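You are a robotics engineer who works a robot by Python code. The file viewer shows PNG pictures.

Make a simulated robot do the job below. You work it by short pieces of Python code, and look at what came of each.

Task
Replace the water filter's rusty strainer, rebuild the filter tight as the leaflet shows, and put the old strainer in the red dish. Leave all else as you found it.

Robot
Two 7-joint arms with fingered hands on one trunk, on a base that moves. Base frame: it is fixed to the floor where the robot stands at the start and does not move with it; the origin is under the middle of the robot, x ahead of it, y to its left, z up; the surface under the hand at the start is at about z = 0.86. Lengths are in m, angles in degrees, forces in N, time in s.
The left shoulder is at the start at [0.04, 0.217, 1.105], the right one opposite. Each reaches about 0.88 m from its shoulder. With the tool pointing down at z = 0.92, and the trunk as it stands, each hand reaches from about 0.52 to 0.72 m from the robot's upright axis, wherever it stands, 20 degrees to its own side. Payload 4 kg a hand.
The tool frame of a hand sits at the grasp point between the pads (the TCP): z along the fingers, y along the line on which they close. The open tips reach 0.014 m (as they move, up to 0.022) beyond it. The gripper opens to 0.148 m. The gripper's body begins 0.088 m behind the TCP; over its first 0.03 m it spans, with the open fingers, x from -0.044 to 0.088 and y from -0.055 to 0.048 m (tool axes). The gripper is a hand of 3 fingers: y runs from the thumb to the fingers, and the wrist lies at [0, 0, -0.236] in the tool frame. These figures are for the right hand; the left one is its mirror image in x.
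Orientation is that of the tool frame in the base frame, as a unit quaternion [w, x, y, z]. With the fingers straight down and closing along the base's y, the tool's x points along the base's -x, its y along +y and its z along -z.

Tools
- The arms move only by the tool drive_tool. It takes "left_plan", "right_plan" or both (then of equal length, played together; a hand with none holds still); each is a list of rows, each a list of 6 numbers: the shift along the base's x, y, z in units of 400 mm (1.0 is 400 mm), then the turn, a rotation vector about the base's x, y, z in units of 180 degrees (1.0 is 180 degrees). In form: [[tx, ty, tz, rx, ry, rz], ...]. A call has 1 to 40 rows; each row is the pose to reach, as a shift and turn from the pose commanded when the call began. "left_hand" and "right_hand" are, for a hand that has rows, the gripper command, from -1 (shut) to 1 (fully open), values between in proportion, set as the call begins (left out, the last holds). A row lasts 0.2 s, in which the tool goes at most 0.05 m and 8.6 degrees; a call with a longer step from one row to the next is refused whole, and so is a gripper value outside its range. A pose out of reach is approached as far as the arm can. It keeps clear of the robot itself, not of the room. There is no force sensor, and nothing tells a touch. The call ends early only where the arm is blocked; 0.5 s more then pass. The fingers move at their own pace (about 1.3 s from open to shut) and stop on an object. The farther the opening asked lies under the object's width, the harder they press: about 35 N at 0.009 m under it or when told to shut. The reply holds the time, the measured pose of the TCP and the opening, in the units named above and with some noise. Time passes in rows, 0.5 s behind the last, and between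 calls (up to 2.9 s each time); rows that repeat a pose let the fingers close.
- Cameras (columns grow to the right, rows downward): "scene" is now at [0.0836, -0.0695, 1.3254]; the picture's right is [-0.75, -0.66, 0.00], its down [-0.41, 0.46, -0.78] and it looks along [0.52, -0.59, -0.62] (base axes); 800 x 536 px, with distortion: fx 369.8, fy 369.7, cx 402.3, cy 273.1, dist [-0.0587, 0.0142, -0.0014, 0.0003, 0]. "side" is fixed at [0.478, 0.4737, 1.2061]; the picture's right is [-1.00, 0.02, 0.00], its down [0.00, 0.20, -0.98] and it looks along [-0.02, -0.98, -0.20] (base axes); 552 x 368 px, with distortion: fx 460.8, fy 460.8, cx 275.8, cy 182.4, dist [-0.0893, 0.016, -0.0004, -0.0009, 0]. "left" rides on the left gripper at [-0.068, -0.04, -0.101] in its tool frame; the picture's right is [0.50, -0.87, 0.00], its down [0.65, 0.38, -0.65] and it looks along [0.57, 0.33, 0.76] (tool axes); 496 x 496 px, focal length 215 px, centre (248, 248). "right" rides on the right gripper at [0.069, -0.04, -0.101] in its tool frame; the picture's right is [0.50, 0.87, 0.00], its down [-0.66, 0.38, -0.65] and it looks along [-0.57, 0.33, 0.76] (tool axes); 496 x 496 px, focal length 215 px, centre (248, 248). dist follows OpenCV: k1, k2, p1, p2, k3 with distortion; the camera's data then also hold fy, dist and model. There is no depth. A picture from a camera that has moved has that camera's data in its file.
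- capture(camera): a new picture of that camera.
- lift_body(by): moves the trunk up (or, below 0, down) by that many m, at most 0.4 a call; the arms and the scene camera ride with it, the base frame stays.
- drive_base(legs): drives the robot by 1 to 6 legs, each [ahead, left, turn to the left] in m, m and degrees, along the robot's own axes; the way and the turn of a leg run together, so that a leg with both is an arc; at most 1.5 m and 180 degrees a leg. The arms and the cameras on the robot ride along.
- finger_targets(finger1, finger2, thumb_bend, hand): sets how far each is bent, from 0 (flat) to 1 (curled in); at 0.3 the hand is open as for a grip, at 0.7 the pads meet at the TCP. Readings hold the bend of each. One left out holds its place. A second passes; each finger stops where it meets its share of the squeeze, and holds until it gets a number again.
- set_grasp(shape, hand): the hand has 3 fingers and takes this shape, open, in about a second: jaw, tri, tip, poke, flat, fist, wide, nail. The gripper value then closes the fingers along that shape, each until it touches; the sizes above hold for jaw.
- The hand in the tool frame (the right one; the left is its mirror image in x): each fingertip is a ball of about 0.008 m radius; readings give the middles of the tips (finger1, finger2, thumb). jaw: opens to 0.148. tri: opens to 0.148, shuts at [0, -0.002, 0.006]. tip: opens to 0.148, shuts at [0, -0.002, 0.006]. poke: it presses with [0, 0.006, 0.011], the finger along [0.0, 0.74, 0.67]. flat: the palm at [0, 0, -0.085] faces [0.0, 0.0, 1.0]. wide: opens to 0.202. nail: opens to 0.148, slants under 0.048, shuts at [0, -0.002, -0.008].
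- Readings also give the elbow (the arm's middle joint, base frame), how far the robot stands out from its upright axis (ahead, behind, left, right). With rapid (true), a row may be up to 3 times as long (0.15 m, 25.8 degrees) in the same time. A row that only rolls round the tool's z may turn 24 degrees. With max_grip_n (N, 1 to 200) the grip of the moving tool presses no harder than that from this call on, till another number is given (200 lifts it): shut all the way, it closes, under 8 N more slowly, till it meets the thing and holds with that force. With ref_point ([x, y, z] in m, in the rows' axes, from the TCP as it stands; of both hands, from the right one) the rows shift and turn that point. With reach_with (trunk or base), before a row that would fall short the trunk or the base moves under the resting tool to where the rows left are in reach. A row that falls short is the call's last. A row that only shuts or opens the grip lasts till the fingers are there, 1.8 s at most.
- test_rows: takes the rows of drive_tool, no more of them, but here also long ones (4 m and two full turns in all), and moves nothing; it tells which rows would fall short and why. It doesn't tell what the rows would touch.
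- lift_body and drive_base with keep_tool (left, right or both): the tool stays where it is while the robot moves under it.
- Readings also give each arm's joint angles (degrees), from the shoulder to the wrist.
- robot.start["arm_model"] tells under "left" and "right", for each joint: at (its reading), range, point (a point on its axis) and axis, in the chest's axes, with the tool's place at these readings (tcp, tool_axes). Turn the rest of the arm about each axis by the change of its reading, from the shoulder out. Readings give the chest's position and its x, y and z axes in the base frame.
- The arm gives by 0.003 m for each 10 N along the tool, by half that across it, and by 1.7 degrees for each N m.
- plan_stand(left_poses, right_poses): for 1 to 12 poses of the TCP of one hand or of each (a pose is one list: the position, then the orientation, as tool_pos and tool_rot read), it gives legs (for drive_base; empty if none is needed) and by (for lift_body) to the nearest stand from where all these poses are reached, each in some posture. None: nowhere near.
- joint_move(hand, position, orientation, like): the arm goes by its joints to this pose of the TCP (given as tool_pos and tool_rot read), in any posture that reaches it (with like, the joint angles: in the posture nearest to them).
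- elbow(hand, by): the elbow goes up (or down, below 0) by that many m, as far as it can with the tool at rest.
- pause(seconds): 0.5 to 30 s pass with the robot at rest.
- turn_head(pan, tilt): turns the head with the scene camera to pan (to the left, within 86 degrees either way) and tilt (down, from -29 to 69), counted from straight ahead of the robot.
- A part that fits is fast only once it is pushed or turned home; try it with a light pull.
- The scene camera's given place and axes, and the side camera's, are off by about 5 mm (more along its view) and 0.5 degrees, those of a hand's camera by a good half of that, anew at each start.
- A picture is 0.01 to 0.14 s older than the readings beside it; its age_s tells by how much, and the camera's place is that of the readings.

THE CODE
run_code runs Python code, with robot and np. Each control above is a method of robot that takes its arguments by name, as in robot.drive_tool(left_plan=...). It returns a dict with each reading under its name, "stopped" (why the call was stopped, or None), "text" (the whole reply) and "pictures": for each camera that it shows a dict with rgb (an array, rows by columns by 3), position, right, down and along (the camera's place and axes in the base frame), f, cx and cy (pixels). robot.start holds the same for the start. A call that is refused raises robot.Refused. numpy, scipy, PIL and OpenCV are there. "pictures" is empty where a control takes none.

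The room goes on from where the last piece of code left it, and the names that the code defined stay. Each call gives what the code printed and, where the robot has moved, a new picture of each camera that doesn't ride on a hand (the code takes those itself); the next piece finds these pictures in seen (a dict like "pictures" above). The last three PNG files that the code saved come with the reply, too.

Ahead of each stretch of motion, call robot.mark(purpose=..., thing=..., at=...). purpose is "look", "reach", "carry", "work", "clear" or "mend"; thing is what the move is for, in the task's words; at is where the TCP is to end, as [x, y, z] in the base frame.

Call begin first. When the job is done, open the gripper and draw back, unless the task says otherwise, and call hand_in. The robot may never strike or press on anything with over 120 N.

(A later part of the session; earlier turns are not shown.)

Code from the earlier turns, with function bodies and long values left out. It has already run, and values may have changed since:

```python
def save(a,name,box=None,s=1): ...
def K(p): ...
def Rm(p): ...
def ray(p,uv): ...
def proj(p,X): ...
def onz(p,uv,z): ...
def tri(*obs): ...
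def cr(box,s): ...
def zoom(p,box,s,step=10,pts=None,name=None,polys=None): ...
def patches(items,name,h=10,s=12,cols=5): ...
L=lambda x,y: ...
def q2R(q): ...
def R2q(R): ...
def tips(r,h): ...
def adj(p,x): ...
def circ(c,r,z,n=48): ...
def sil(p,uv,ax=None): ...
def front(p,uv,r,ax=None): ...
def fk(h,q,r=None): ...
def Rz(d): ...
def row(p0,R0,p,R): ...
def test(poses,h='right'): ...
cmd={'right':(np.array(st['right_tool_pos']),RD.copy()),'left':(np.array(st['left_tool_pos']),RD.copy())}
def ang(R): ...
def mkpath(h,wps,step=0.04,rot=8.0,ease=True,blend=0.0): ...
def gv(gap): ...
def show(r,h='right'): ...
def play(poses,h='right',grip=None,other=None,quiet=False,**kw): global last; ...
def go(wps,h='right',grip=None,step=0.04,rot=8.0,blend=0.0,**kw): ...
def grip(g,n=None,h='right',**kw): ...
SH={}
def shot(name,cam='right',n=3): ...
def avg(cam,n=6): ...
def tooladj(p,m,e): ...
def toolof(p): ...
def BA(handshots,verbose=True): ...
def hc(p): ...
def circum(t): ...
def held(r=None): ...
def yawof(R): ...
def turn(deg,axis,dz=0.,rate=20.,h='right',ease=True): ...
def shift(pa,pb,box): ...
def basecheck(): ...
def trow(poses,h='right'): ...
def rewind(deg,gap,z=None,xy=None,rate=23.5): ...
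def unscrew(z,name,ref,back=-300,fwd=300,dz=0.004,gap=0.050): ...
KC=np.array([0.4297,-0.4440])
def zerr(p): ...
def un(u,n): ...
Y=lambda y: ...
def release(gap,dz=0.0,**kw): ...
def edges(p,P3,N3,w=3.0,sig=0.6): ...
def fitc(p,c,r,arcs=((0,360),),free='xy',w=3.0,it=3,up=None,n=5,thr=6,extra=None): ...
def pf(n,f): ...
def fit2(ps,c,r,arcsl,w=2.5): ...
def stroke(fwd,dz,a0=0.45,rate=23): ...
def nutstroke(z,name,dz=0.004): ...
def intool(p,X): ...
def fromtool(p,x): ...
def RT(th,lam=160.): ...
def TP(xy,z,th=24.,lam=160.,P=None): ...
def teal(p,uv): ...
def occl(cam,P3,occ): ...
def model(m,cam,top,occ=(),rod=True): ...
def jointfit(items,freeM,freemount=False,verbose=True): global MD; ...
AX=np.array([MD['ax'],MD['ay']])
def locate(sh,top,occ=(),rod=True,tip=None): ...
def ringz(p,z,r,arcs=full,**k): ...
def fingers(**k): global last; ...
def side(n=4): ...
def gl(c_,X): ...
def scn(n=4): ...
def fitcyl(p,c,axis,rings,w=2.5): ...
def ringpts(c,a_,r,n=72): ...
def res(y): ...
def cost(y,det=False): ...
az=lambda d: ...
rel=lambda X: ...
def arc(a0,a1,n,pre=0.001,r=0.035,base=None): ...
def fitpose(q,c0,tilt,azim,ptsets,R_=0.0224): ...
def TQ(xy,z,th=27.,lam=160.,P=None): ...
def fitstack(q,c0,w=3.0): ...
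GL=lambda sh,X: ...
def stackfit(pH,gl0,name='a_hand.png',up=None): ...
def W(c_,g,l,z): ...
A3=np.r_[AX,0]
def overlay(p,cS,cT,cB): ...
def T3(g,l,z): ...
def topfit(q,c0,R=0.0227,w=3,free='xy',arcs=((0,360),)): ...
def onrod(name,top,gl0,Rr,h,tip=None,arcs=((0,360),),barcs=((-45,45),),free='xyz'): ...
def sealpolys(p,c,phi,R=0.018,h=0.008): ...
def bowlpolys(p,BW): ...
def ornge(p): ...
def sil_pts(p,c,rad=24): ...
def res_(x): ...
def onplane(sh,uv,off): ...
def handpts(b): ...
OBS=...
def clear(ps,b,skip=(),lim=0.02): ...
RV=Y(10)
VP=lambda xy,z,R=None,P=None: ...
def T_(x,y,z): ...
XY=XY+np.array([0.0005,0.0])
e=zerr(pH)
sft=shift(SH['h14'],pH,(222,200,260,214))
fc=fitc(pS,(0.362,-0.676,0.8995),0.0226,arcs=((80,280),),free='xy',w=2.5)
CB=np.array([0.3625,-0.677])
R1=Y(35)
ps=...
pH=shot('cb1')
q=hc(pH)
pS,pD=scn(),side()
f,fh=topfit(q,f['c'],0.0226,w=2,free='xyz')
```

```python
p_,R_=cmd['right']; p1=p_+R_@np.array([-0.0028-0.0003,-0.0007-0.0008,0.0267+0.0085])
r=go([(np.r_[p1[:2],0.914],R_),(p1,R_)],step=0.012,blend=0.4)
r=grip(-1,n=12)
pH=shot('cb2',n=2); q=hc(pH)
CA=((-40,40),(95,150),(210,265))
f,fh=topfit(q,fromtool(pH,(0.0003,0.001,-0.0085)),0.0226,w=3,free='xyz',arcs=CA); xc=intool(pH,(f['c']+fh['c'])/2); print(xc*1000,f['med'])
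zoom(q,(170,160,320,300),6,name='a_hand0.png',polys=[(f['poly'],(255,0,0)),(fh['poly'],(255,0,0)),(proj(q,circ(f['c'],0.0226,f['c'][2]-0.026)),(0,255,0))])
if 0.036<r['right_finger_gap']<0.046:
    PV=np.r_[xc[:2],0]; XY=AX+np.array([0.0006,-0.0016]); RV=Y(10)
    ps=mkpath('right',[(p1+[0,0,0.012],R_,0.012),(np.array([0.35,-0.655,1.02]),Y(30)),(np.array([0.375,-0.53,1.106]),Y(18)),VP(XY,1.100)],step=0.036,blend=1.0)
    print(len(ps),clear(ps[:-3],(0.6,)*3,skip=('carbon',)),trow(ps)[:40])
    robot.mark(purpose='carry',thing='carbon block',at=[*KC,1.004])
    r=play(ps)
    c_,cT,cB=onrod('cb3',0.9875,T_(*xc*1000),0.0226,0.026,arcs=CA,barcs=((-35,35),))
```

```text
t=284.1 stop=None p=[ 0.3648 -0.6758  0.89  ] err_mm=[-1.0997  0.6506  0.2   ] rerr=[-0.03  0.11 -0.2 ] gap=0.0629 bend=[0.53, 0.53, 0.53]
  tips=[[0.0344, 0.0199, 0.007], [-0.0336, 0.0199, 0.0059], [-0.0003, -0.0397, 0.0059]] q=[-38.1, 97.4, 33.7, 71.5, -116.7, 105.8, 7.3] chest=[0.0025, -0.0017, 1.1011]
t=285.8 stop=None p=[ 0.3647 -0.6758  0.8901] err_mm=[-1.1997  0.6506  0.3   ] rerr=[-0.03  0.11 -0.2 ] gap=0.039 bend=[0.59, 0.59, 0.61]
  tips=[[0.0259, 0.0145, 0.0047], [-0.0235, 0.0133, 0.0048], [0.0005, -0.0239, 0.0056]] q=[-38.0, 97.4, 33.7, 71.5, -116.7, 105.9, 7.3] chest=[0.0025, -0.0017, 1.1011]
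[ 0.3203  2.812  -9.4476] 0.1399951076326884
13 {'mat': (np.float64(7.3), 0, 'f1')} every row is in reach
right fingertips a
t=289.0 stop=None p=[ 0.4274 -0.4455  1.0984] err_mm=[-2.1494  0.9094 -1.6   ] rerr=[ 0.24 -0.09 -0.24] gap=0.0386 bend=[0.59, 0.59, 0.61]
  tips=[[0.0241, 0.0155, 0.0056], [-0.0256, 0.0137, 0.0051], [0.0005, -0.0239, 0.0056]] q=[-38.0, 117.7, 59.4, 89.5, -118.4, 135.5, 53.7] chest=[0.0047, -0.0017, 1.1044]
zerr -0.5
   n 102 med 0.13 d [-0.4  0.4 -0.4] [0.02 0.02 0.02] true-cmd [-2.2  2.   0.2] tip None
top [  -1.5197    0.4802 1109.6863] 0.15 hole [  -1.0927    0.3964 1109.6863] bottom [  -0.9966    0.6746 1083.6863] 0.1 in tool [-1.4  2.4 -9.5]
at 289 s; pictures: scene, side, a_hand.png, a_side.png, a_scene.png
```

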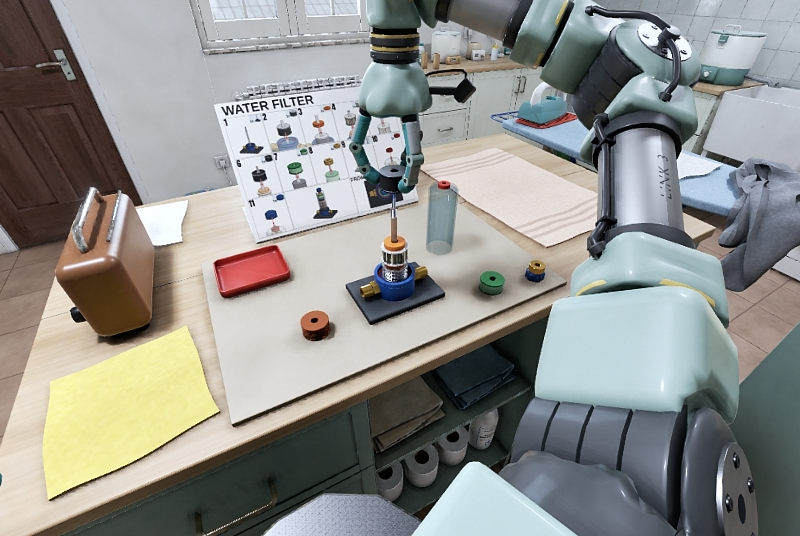

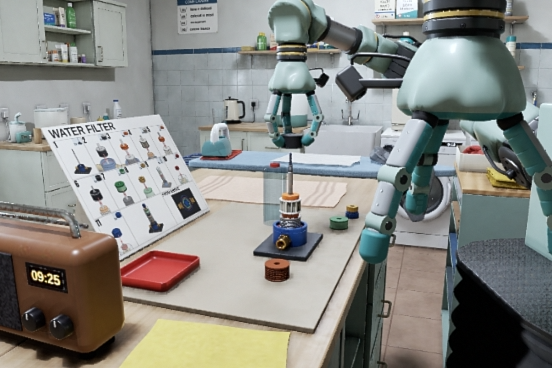

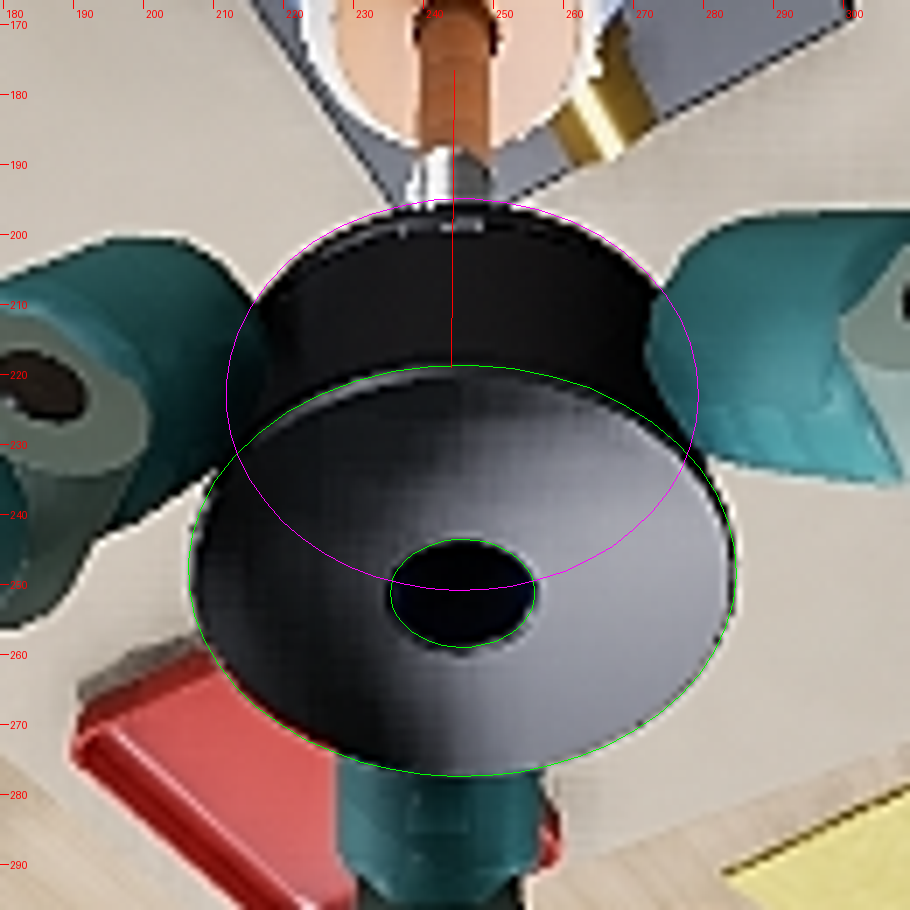

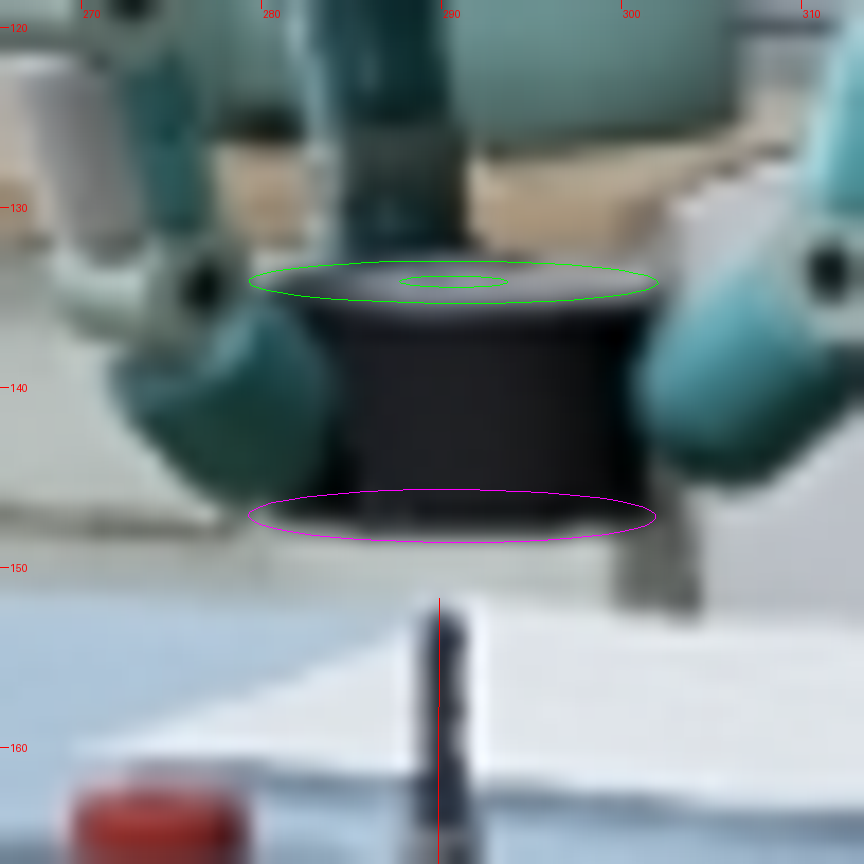

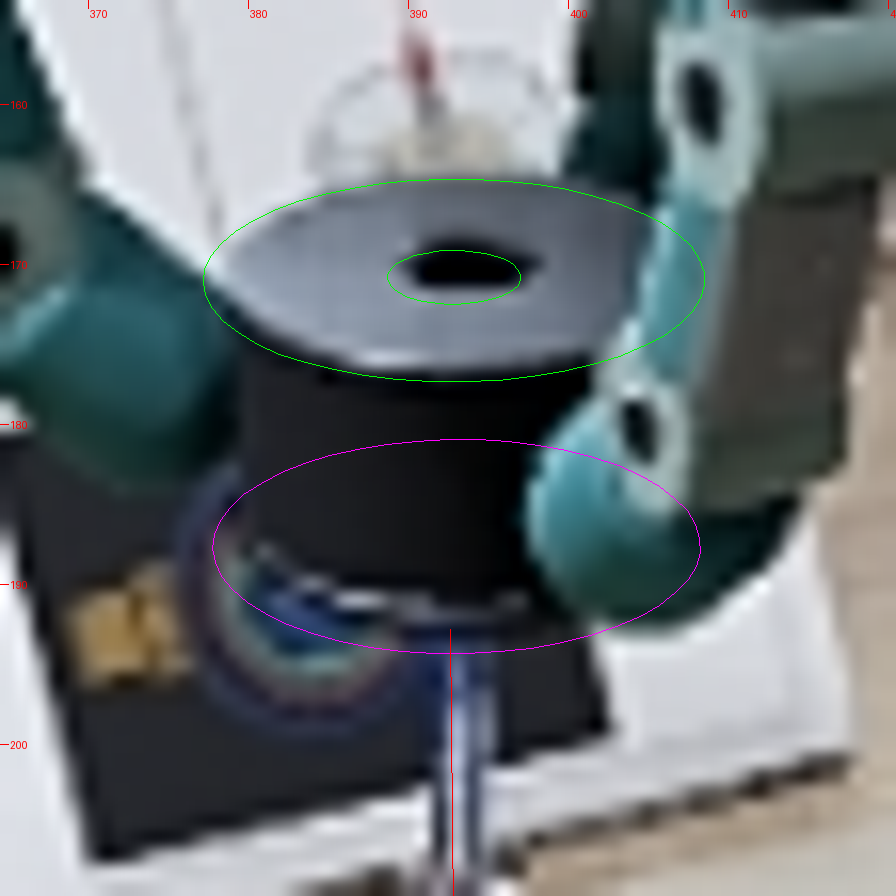

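```python
XY=XY+np.array([-0.0002,-0.0003])
r=go([VP(XY,1.069)+(0.011,),VP(XY,1.054)+(0.006,)])
c_,cT,cB=onrod('cb4',0.9875,T_(*xc*1000),0.0226,0.026,arcs=CA,barcs=((-35,35),),free='xy')
off=(cT[:2]+cB[:2])/2-AX; print('off',off*1000)
if np.linalg.norm(off)<0.002:
    XY=XY-off*0.85
    r=play([VP(XY,z) for z in (1.0535,1.051,1.0475,1.044)])
    pH=shot('cb5',n=1); e=zerr(pH); print(e)
    if e<2.6:
        r=go([VP(XY,1.011)+(0.011,),VP(XY,1.0025)+(0.005,)])
pH=shot('cb6'); print(zerr(pH))
pD=side(); zoom(pH,(170,160,320,330),6,name='a_hand.png');zoom(pD,(260,135,325,225),11,name='a_side.png',polys=[(proj(pD,circ(AX,0.0226,1.0135)),(0,255,0))])
```

```text
t=290.7 stop=None p=[ 0.4279 -0.4467  1.0551] err_mm=[-1.4494  0.0094  1.1   ] rerr=[ 0.24 -0.09 -0.24] gap=0.039 bend=[0.59, 0.59, 0.61]
  tips=[[0.0241, 0.0155, 0.0056], [-0.0256, 0.0137, 0.0051], [0.0005, -0.0239, 0.0056]] q=[-42.9, 114.1, 60.6, 94.7, -117.0, 128.6, 60.3] chest=[0.0049, -0.0015, 1.1044]
zerr 0.7
   n 80 med 0.11 d [0.1 0.3 0.9] [ 0.01 -0.09  0.05] true-cmd [-1.   1.8  1.4] tip None
top [  -0.2028    0.1826 1064.8396] 0.17 hole [   0.0171    0.5951 1064.8396] bottom [   0.2991    0.3406 1038.8396] 0.12 in tool [-1.4  2.9 -9.4]
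off [0.1031 0.3648]
t=291.8 stop=None p=[ 0.4271 -0.4458  1.0449] err_mm=[-2.1617  1.2195  0.9   ] rerr=[ 0.24 -0.09 -0.24] gap=0.039 bend=[0.59, 0.59, 0.61]
  tips=[[0.0241, 0.0155, 0.0056], [-0.0256, 0.0137, 0.0051], [0.0005, -0.0239, 0.0056]] q=[-43.9, 113.5, 60.7, 95.7, -116.7, 127.0, 61.5] chest=[0.0051, -0.0015, 1.1044]
1.3664460816726898
t=293.6 stop=None p=[ 0.4278 -0.4465  1.0043] err_mm=[-1.4617  0.5195  1.8   ] rerr=[ 0.24 -0.09 -0.24] gap=0.0393 bend=[0.59, 0.59, 0.61]
  tips=[[0.0241, 0.0155, 0.0056], [-0.0256, 0.0137, 0.0051], [0.0007, -0.0241, 0.0061]] q=[-47.7, 111.3, 59.9, 99.1, -115.2, 120.0, 66.8] chest=[0.0037, -0.0011, 1.1033]
1.4179923732373645
at 294 s; pictures: scene, side, a_scene.png, a_hand.png, a_side.png
```

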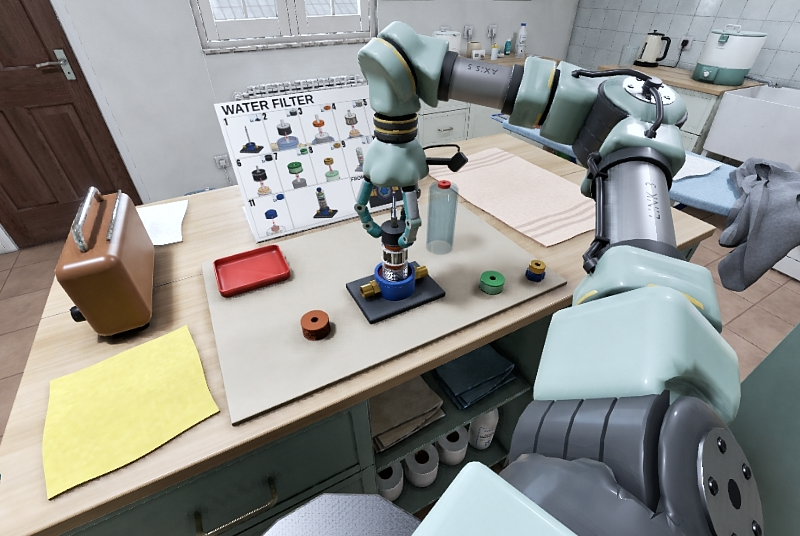

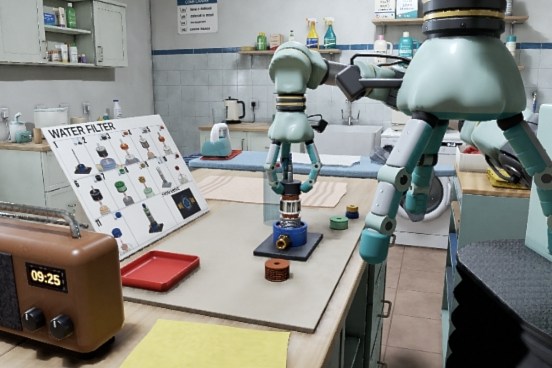

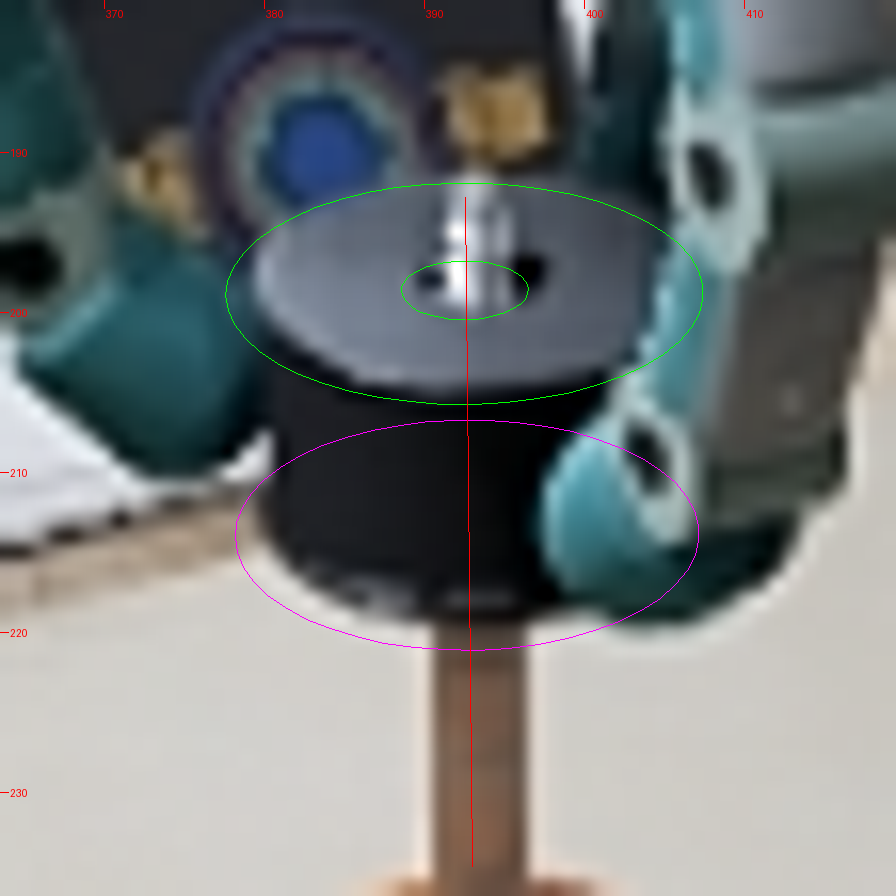

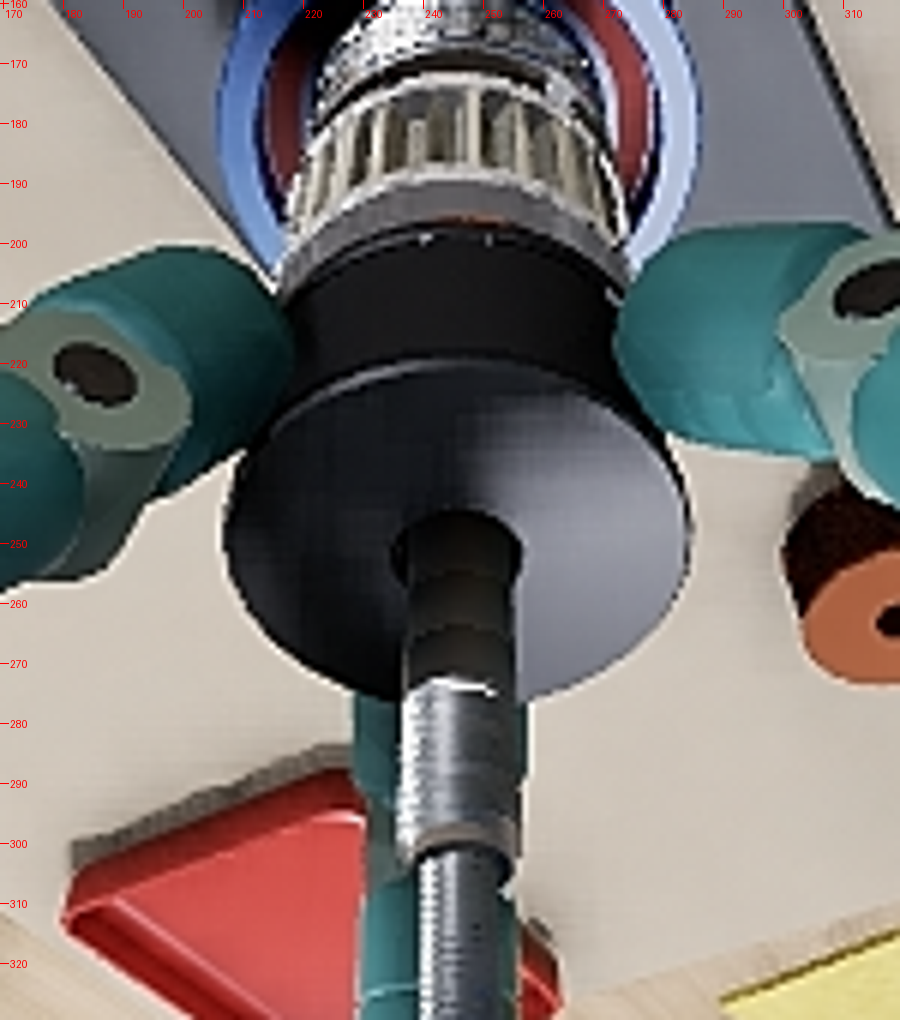

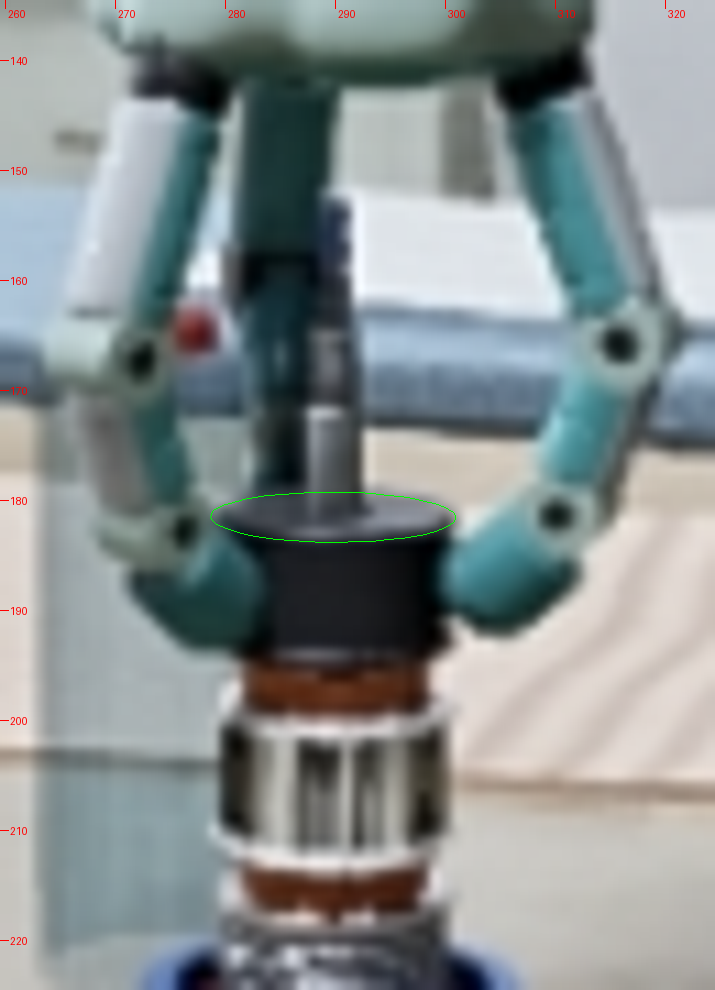

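```python
robot.mark(purpose='clear',thing='carbon block',at=[0.37,-0.43,1.04])
r=release(0.064,dz=0.001)
OBS['stack']=(AX,0.023,0.92,1.0135); OBS.pop('carbon')
GR=np.array([0.307,-0.575]); R1=Y(25); p_=cmd['right'][0]
ps=mkpath('right',[(np.r_[p_[:2]+az(160)[:2]*0.002,1.031],RV,0.018),(np.r_[p_[:2]+az(168)[:2]*0.06,1.04],RV),(np.array([0.325,-0.49,1.01]),Y(18)),(np.r_[GR+[0.002,0.008],0.94],R1),(np.r_[GR,0.921],R1,0.02)],step=0.035,blend=0.7)
print(len(ps),clear(ps,(0.53,)*3),trow(ps+[(np.r_[GR,0.888],R1)])[:40])
robot.mark(purpose='reach',thing='green cap',at=[*GR,0.888])
r=play(ps)
pH=shot('gr1'); q=hc(pH); pS,pD=scn(),side()
f,fh=topfit(q,np.r_[GR+[-0.001,0.001],0.896],0.023,w=5); f,fh=topfit(q,f['c'],0.023,w=2,free='xyz'); print(f['c'],fh['c'],f['med'],intool(pH,f['c'])*1000)
zoom(q,(170,130,320,270),6,name='a_hand.png',polys=[(f['poly'],(255,0,0)),(fh['poly'],(255,0,0)),(proj(q,circ(f['c'],0.023,f['c'][2]-0.022)),(0,255,0))])
zoom(pD,(262,165,322,245),12,name='a_side.png',polys=[(proj(pD,circ(AX,0.0226,1.0135)),(255,255,0))])
```

```text
11 {'rod': (np.float64(11.9), 2, 'f2'), 'stack': (np.float64(4.8), 0, 'f2'), 'green': (np.float64(17.6), 10, 'f1')} every row is in reach
right fingertips a
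t=297.5 stop=None p=[ 0.306  -0.5754  0.9219] err_mm=[-1.  -0.4  0.9] rerr=[ 0.25 -0.06  0.18] gap=0.0639 bend=[0.53, 0.53, 0.53]
  tips=[[0.0355, 0.0201, 0.0057], [-0.0349, 0.0197, 0.0066], [0.0007, -0.0403, 0.0057]] q=[-33.6, 81.6, 52.1, 104.4, -146.7, 140.5, 18.9] chest=[0.0032, -0.0012, 1.1019]
[ 0.306  -0.5723  0.892 ] [ 0.3059 -0.572   0.892 ] 0.31307478831616203 [ 0.5348  0.7642 30.0017]
at 298 s; pictures: scene, side, a_hand.png, a_side.png
```

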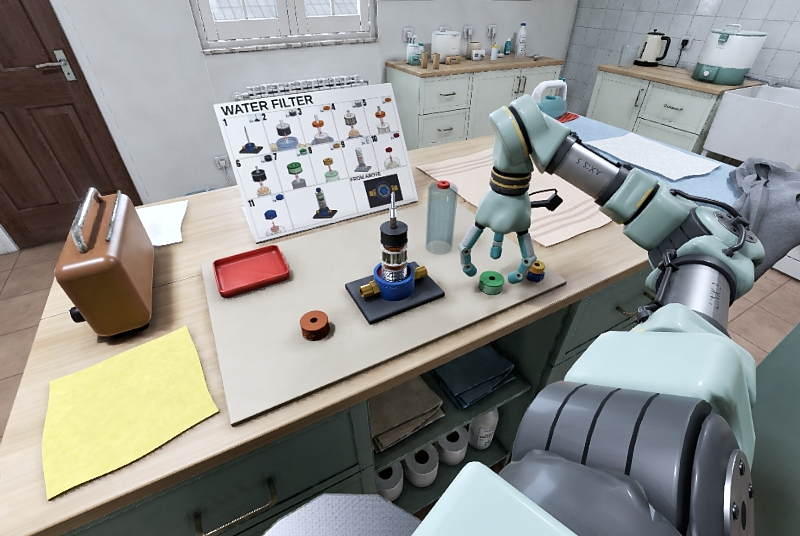

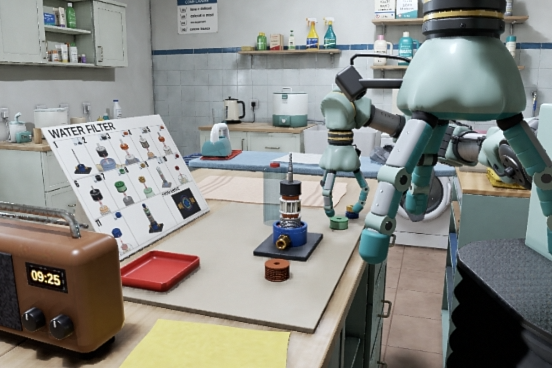

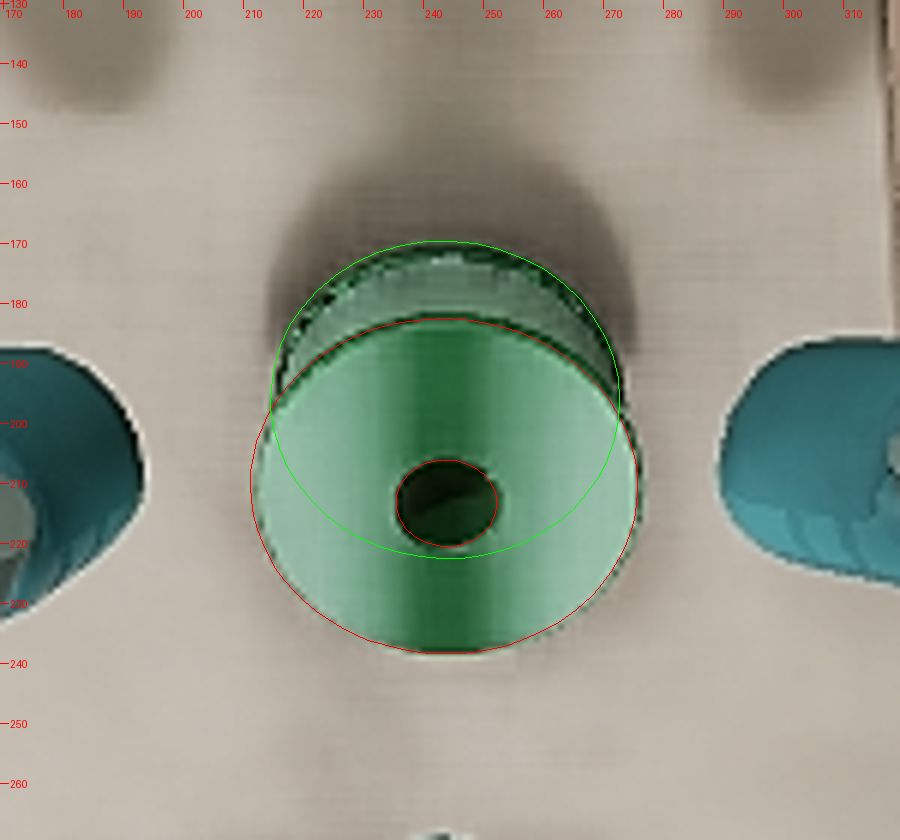

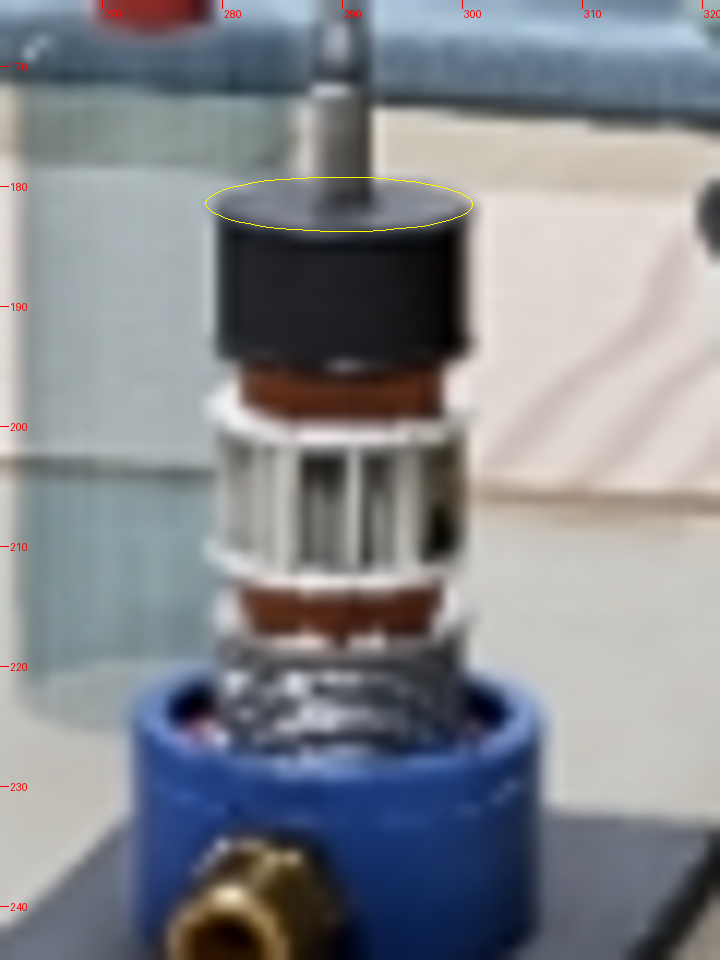

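```python
f,fh=topfit(q,f['c']+[0,0,0.003],0.0225,w=2,free='xyz'); xg=intool(pH,f['c']); print(xg*1000,f['med'])
p_,R_=cmd['right']; p1=p_+R_@np.array([xg[0]-0.0003,xg[1]-0.0008,0]); p1[2]=0.8875
r=go([(np.r_[p1[:2],0.911],R_),(p1,R_)],step=0.012,blend=0.4)
r=grip(-1,n=12)
pH=shot('gr2',n=2); q=hc(pH)
f,fh=topfit(q,fromtool(pH,(0.0003,0.0015,-0.007)),0.0225,w=3,free='xyz',arcs=CA); xc=intool(pH,(f['c']+fh['c'])/2); print(xc*1000,f['med'])
zoom(q,(170,160,320,300),6,name='a_hand0.png',polys=[(f['poly'],(255,0,0)),(fh['poly'],(255,0,0)),(proj(q,circ(f['c'],0.0225,f['c'][2]-0.022)),(0,255,0))])
if 0.036<r['right_finger_gap']<0.046:
    PV=np.r_[xc[:2],0]; XY=AX+np.array([0.0007,-0.0019]); RV=Y(10)
    ps=mkpath('right',[(p1+[0,0,0.012],R_,0.012),(np.array([0.325,-0.555,1.02]),Y(22)),(np.array([0.375,-0.50,1.106]),Y(15)),VP(XY,1.098)],step=0.036,blend=1.0)
    print(len(ps),clear(ps[:-3],(0.6,)*3,skip=('green',)),trow(ps)[:40])
    robot.mark(purpose='carry',thing='green cap',at=[*KC,1.028])
    r=play(ps)
    c_,cT,cB=onrod('gr3',1.0135,T_(*xc*1000),0.0225,0.022,arcs=CA,barcs=((-35,35),))
```

```text
[ 0.6845  1.2795 29.5735] 0.2009265785726686
t=299.1 stop=None p=[ 0.307  -0.5748  0.8881] err_mm=[ 0.5511 -0.0721  0.6   ] rerr=[ 0.27 -0.17  0.07] gap=0.0639 bend=[0.53, 0.53, 0.53]
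  tips=[[0.0355, 0.0201, 0.0057], [-0.0349, 0.0197, 0.0066], [0.0007, -0.0403, 0.0057]] q=[-32.2, 79.2, 46.5, 105.3, -144.8, 133.7, 23.2] chest=[0.0033, -0.0012, 1.102]
t=300.7 stop=None p=[ 0.3069 -0.575   0.8878] err_mm=[ 0.4511 -0.2721  0.3   ] rerr=[ 0.25 -0.06  0.07] gap=0.0397 bend=[0.59, 0.6, 0.6]
  tips=[[0.0261, 0.0149, 0.0049], [-0.0237, 0.0134, 0.0043], [0.0005, -0.0255, 0.0046]] q=[-32.2, 79.1, 46.5, 105.4, -144.8, 133.7, 23.2] chest=[0.0033, -0.0013, 1.1019]
[  3.331    0.6754 -10.933 ] 0.10485105589880214
12 {'mat': (np.float64(4.6), 0, 'f1')} every row is in reach
right fingertips a
t=303.8 stop=None p=[ 0.4301 -0.4443  1.0977] err_mm=[-2.1433 -0.2176 -0.3   ] rerr=[ 0.01 -0.11 -0.13] gap=0.0397 bend=[0.59, 0.6, 0.6]
  tips=[[0.025, 0.0145, 0.0051], [-0.0237, 0.0134, 0.0043], [0.0005, -0.0255, 0.0046]] q=[-39.9, 117.9, 61.2, 89.3, -119.2, 135.7, 53.8] chest=[0.0046, -0.0006, 1.1043]
zerr -0.3
   n 101 med 0.11 d [0.3 0.8 0.4] [ 0.09 -0.08 -0.  ] true-cmd [-1.6  0.9  0.3] tip None
top [  -1.2225   -1.3438 1109.2604] 0.08 hole [  -0.4978   -0.9003 1109.2604] bottom [   0.3813   -0.1049 1087.2604] 0.23 in tool [ -3.2  -1.1 -11. ]
at 304 s; pictures: scene, side, a_hand.png, a_side.png, a_scene.png
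```

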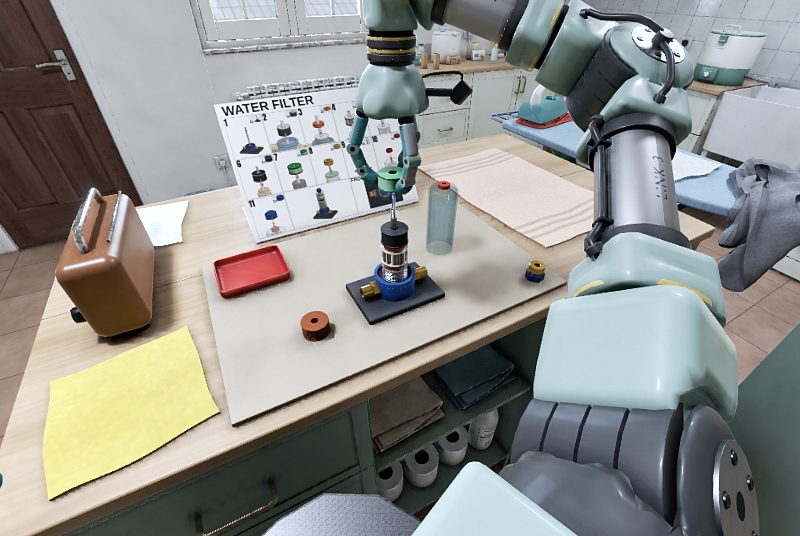

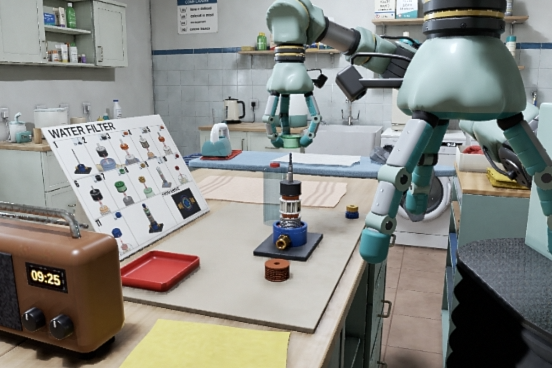

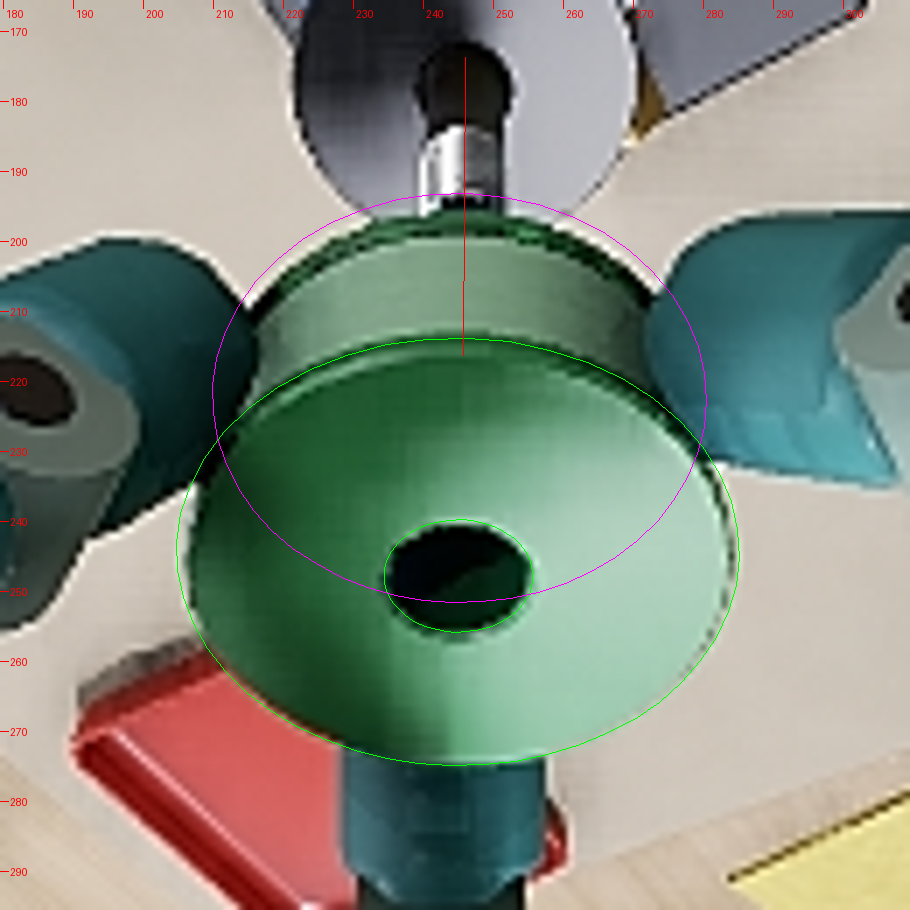

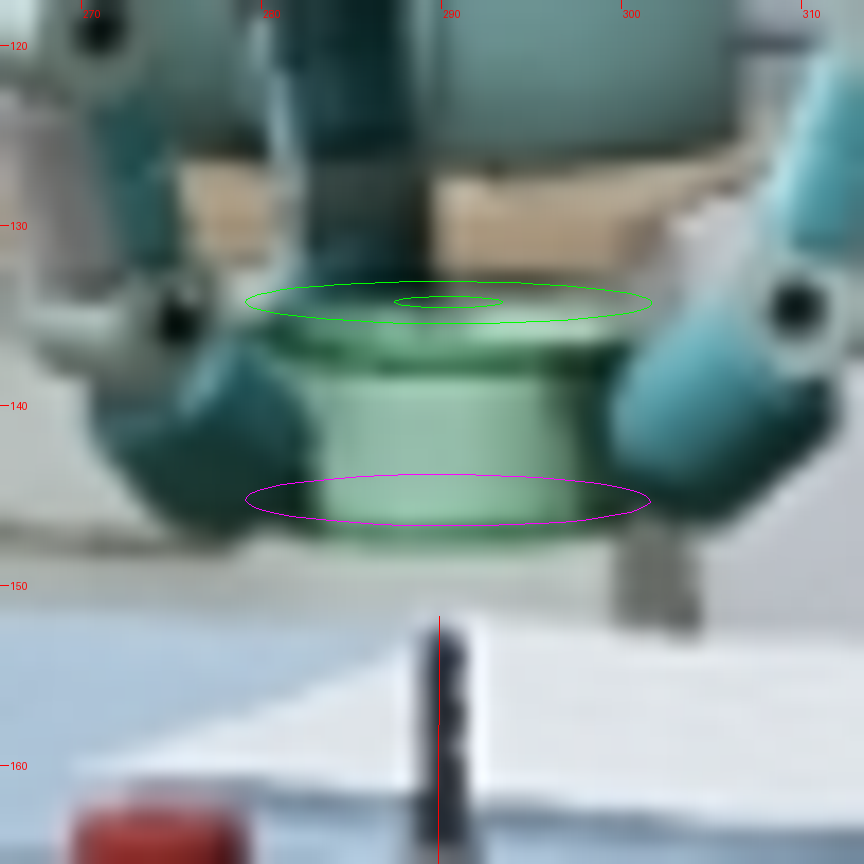

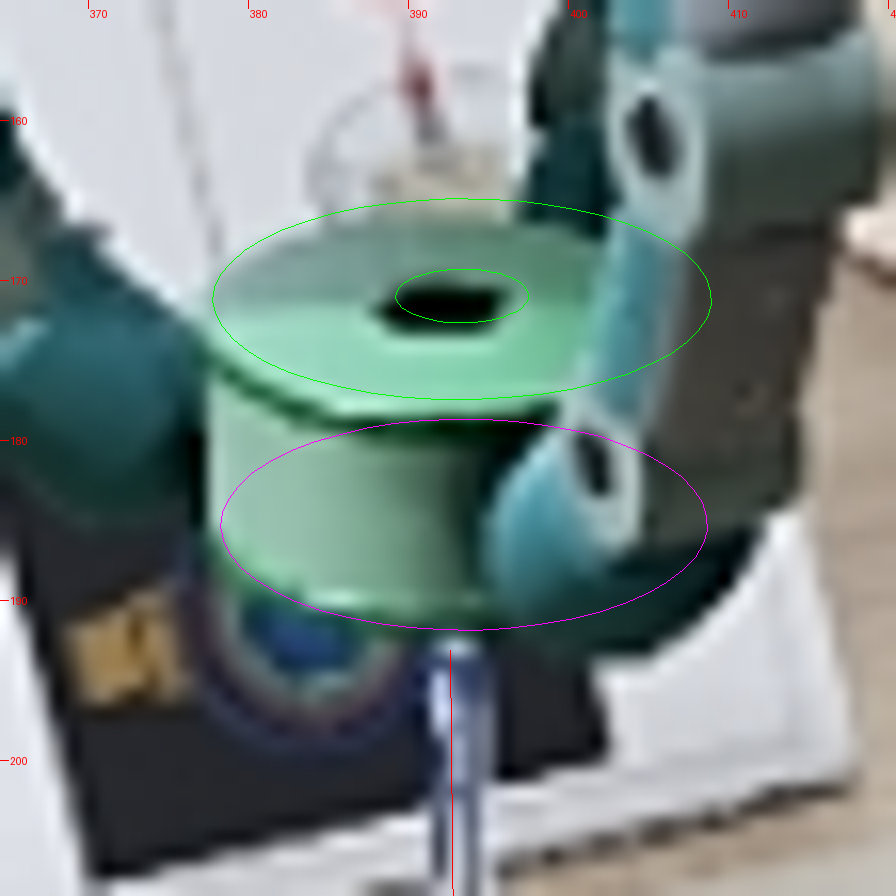

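```python
pS=scn()
for z in (1.105,1.106,1.107):
    fh=fitc(c_,onz(c_,(245.1,248.6),z),0.006,free='xy',w=1.5,n=10)
    fb=fitc(c_,fh['c']-[0,0,0.022],0.0226,arcs=((-35,35),),free='xy',w=1.5)
    print(z,(fh['c']-A3)*1000,(fb['c']-A3)*1000,fb['med'],'scene px',proj(pS,fh['c']),'in tool',c_['R'].T@(fh['c']-c_['t'])*1000)
print(proj(pS,[*AX,1.07]))
```

```text
1.105 [   2.2906    1.323  1105.    ] [   2.127     1.2259 1083.    ] 0.17509895425795946 scene px [[390.6879 173.7005]] in tool [-0.2084  2.4699 -6.6868]
1.106 [   1.626     0.7789 1106.    ] [   1.7492    0.8978 1084.    ] 0.12390338146457455 scene px [[391.2704 173.0624]] in tool [ 0.5356  2.0512 -7.6912]
1.107 [   0.9715    0.2442 1107.    ] [   1.3593    0.6039 1085.    ] 0.15021104981377167 scene px [[391.8447 172.4229]] in tool [ 1.268   1.64   -8.6956]
[[392.6877 195.7714]]
at 304 s; pictures: none, as the robot has not moved
```

```python
XY=XY+np.array([-0.0018,-0.0012])
r=go([VP(XY,1.092)+(0.005,),VP(XY,1.066)+(0.011,),VP(XY,1.051)+(0.006,)])
pH=shot('gr4'); c_=locate(pH,1.0135,occ=[(AX,0.0235,1.037,1.062)])
ct=c_['t']+c_['R']@np.array([0.001,0.0018,-0.0083]); 
fh=fitc(c_,ct,0.006,arcs=((-130,130),),free='xy',w=1.5,n=10); fb=fitc(c_,fh['c']-[0,0,0.022],0.0226,arcs=((-35,35),),free='xy',w=1.5)
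print((ct-A3)*1000,(fh['c']-A3)*1000,(fb['c']-A3)*1000)
zoom(c_,(180,170,310,300),7,name='a_hand0.png',polys=[(fh['poly'],(255,0,0)),(fb['poly'],(255,0,255)),(proj(c_,[[*AX,1.0],[*AX,1.0743]]),(255,0,0))])
off=(ct[:2]+fh['c'][:2]+fb['c'][:2])/3-AX; print('off',off*1000)
if np.linalg.norm(off)<0.002:
    XY=XY-off*0.85
    r=play([VP(XY,z) for z in (1.0505,1.048,1.0445,1.041)])
    pH=shot('gr5',n=1); e=zerr(pH); print(e)
    if e<2.6:
        r=go([VP(XY,1.0255)],step=0.006)
pH=shot('gr6'); print(zerr(pH))
pD=side(); zoom(pH,(170,160,320,330),6,name='a_hand.png');zoom(pD,(260,135,325,225),11,name='a_side.png',polys=[(proj(pD,circ(AX,0.0226,1.0355)),(255,0,0))])
```

```text
t=305.7 stop=None p=[ 0.4293 -0.4445  1.0511] err_mm=[-1.1433  0.7824  0.1   ] rerr=[ 0.01 -0.11 -0.13] gap=0.0397 bend=[0.59, 0.6, 0.6]
  tips=[[0.025, 0.0145, 0.0051], [-0.0229, 0.0124, 0.005], [0.0005, -0.0255, 0.0046]] q=[-45.7, 113.8, 64.3, 94.9, -119.1, 130.3, 59.9] chest=[0.0051, -0.0015, 1.103]
   n 98 med 0.08 d [-0.1  0.5  0. ] [-0.03 -0.06  0.04] true-cmd [-1.1  1.9  1.4] tip None
[  -0.077     0.3002 1060.712 ] [   0.0589    0.1829 1060.712 ] [   0.1197    0.4006 1038.712 ]
off [0.0339 0.2945]
t=306.9 stop=None p=[ 0.4287 -0.4461  1.0416] err_mm=[-1.7145 -0.5672  0.6   ] rerr=[ 0.12 -0.1  -0.13] gap=0.0397 bend=[0.59, 0.6, 0.6]
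  tips=[[0.025, 0.0145, 0.0051], [-0.0229, 0.0124, 0.005], [0.0005, -0.0255, 0.0046]] q=[-46.9, 113.1, 64.4, 95.9, -118.8, 128.7, 61.3] chest=[0.0051, -0.0015, 1.103]
0.8009966141342417
t=308.2 stop=None p=[ 0.4297 -0.4449  1.0272] err_mm=[-0.7145  0.6328  1.7   ] rerr=[ 0.12 -0.1  -0.13] gap=0.0393 bend=[0.59, 0.6, 0.6]
  tips=[[0.025, 0.0145, 0.0051], [-0.0242, 0.0127, 0.0046], [0.0005, -0.0255, 0.0046]] q=[-48.6, 112.2, 64.5, 97.4, -118.3, 126.1, 63.3] chest=[0.0051, -0.0015, 1.103]
1.7066500209215185
at 308 s; pictures: scene, side, a_hand0.png, a_hand.png, a_side.png
```

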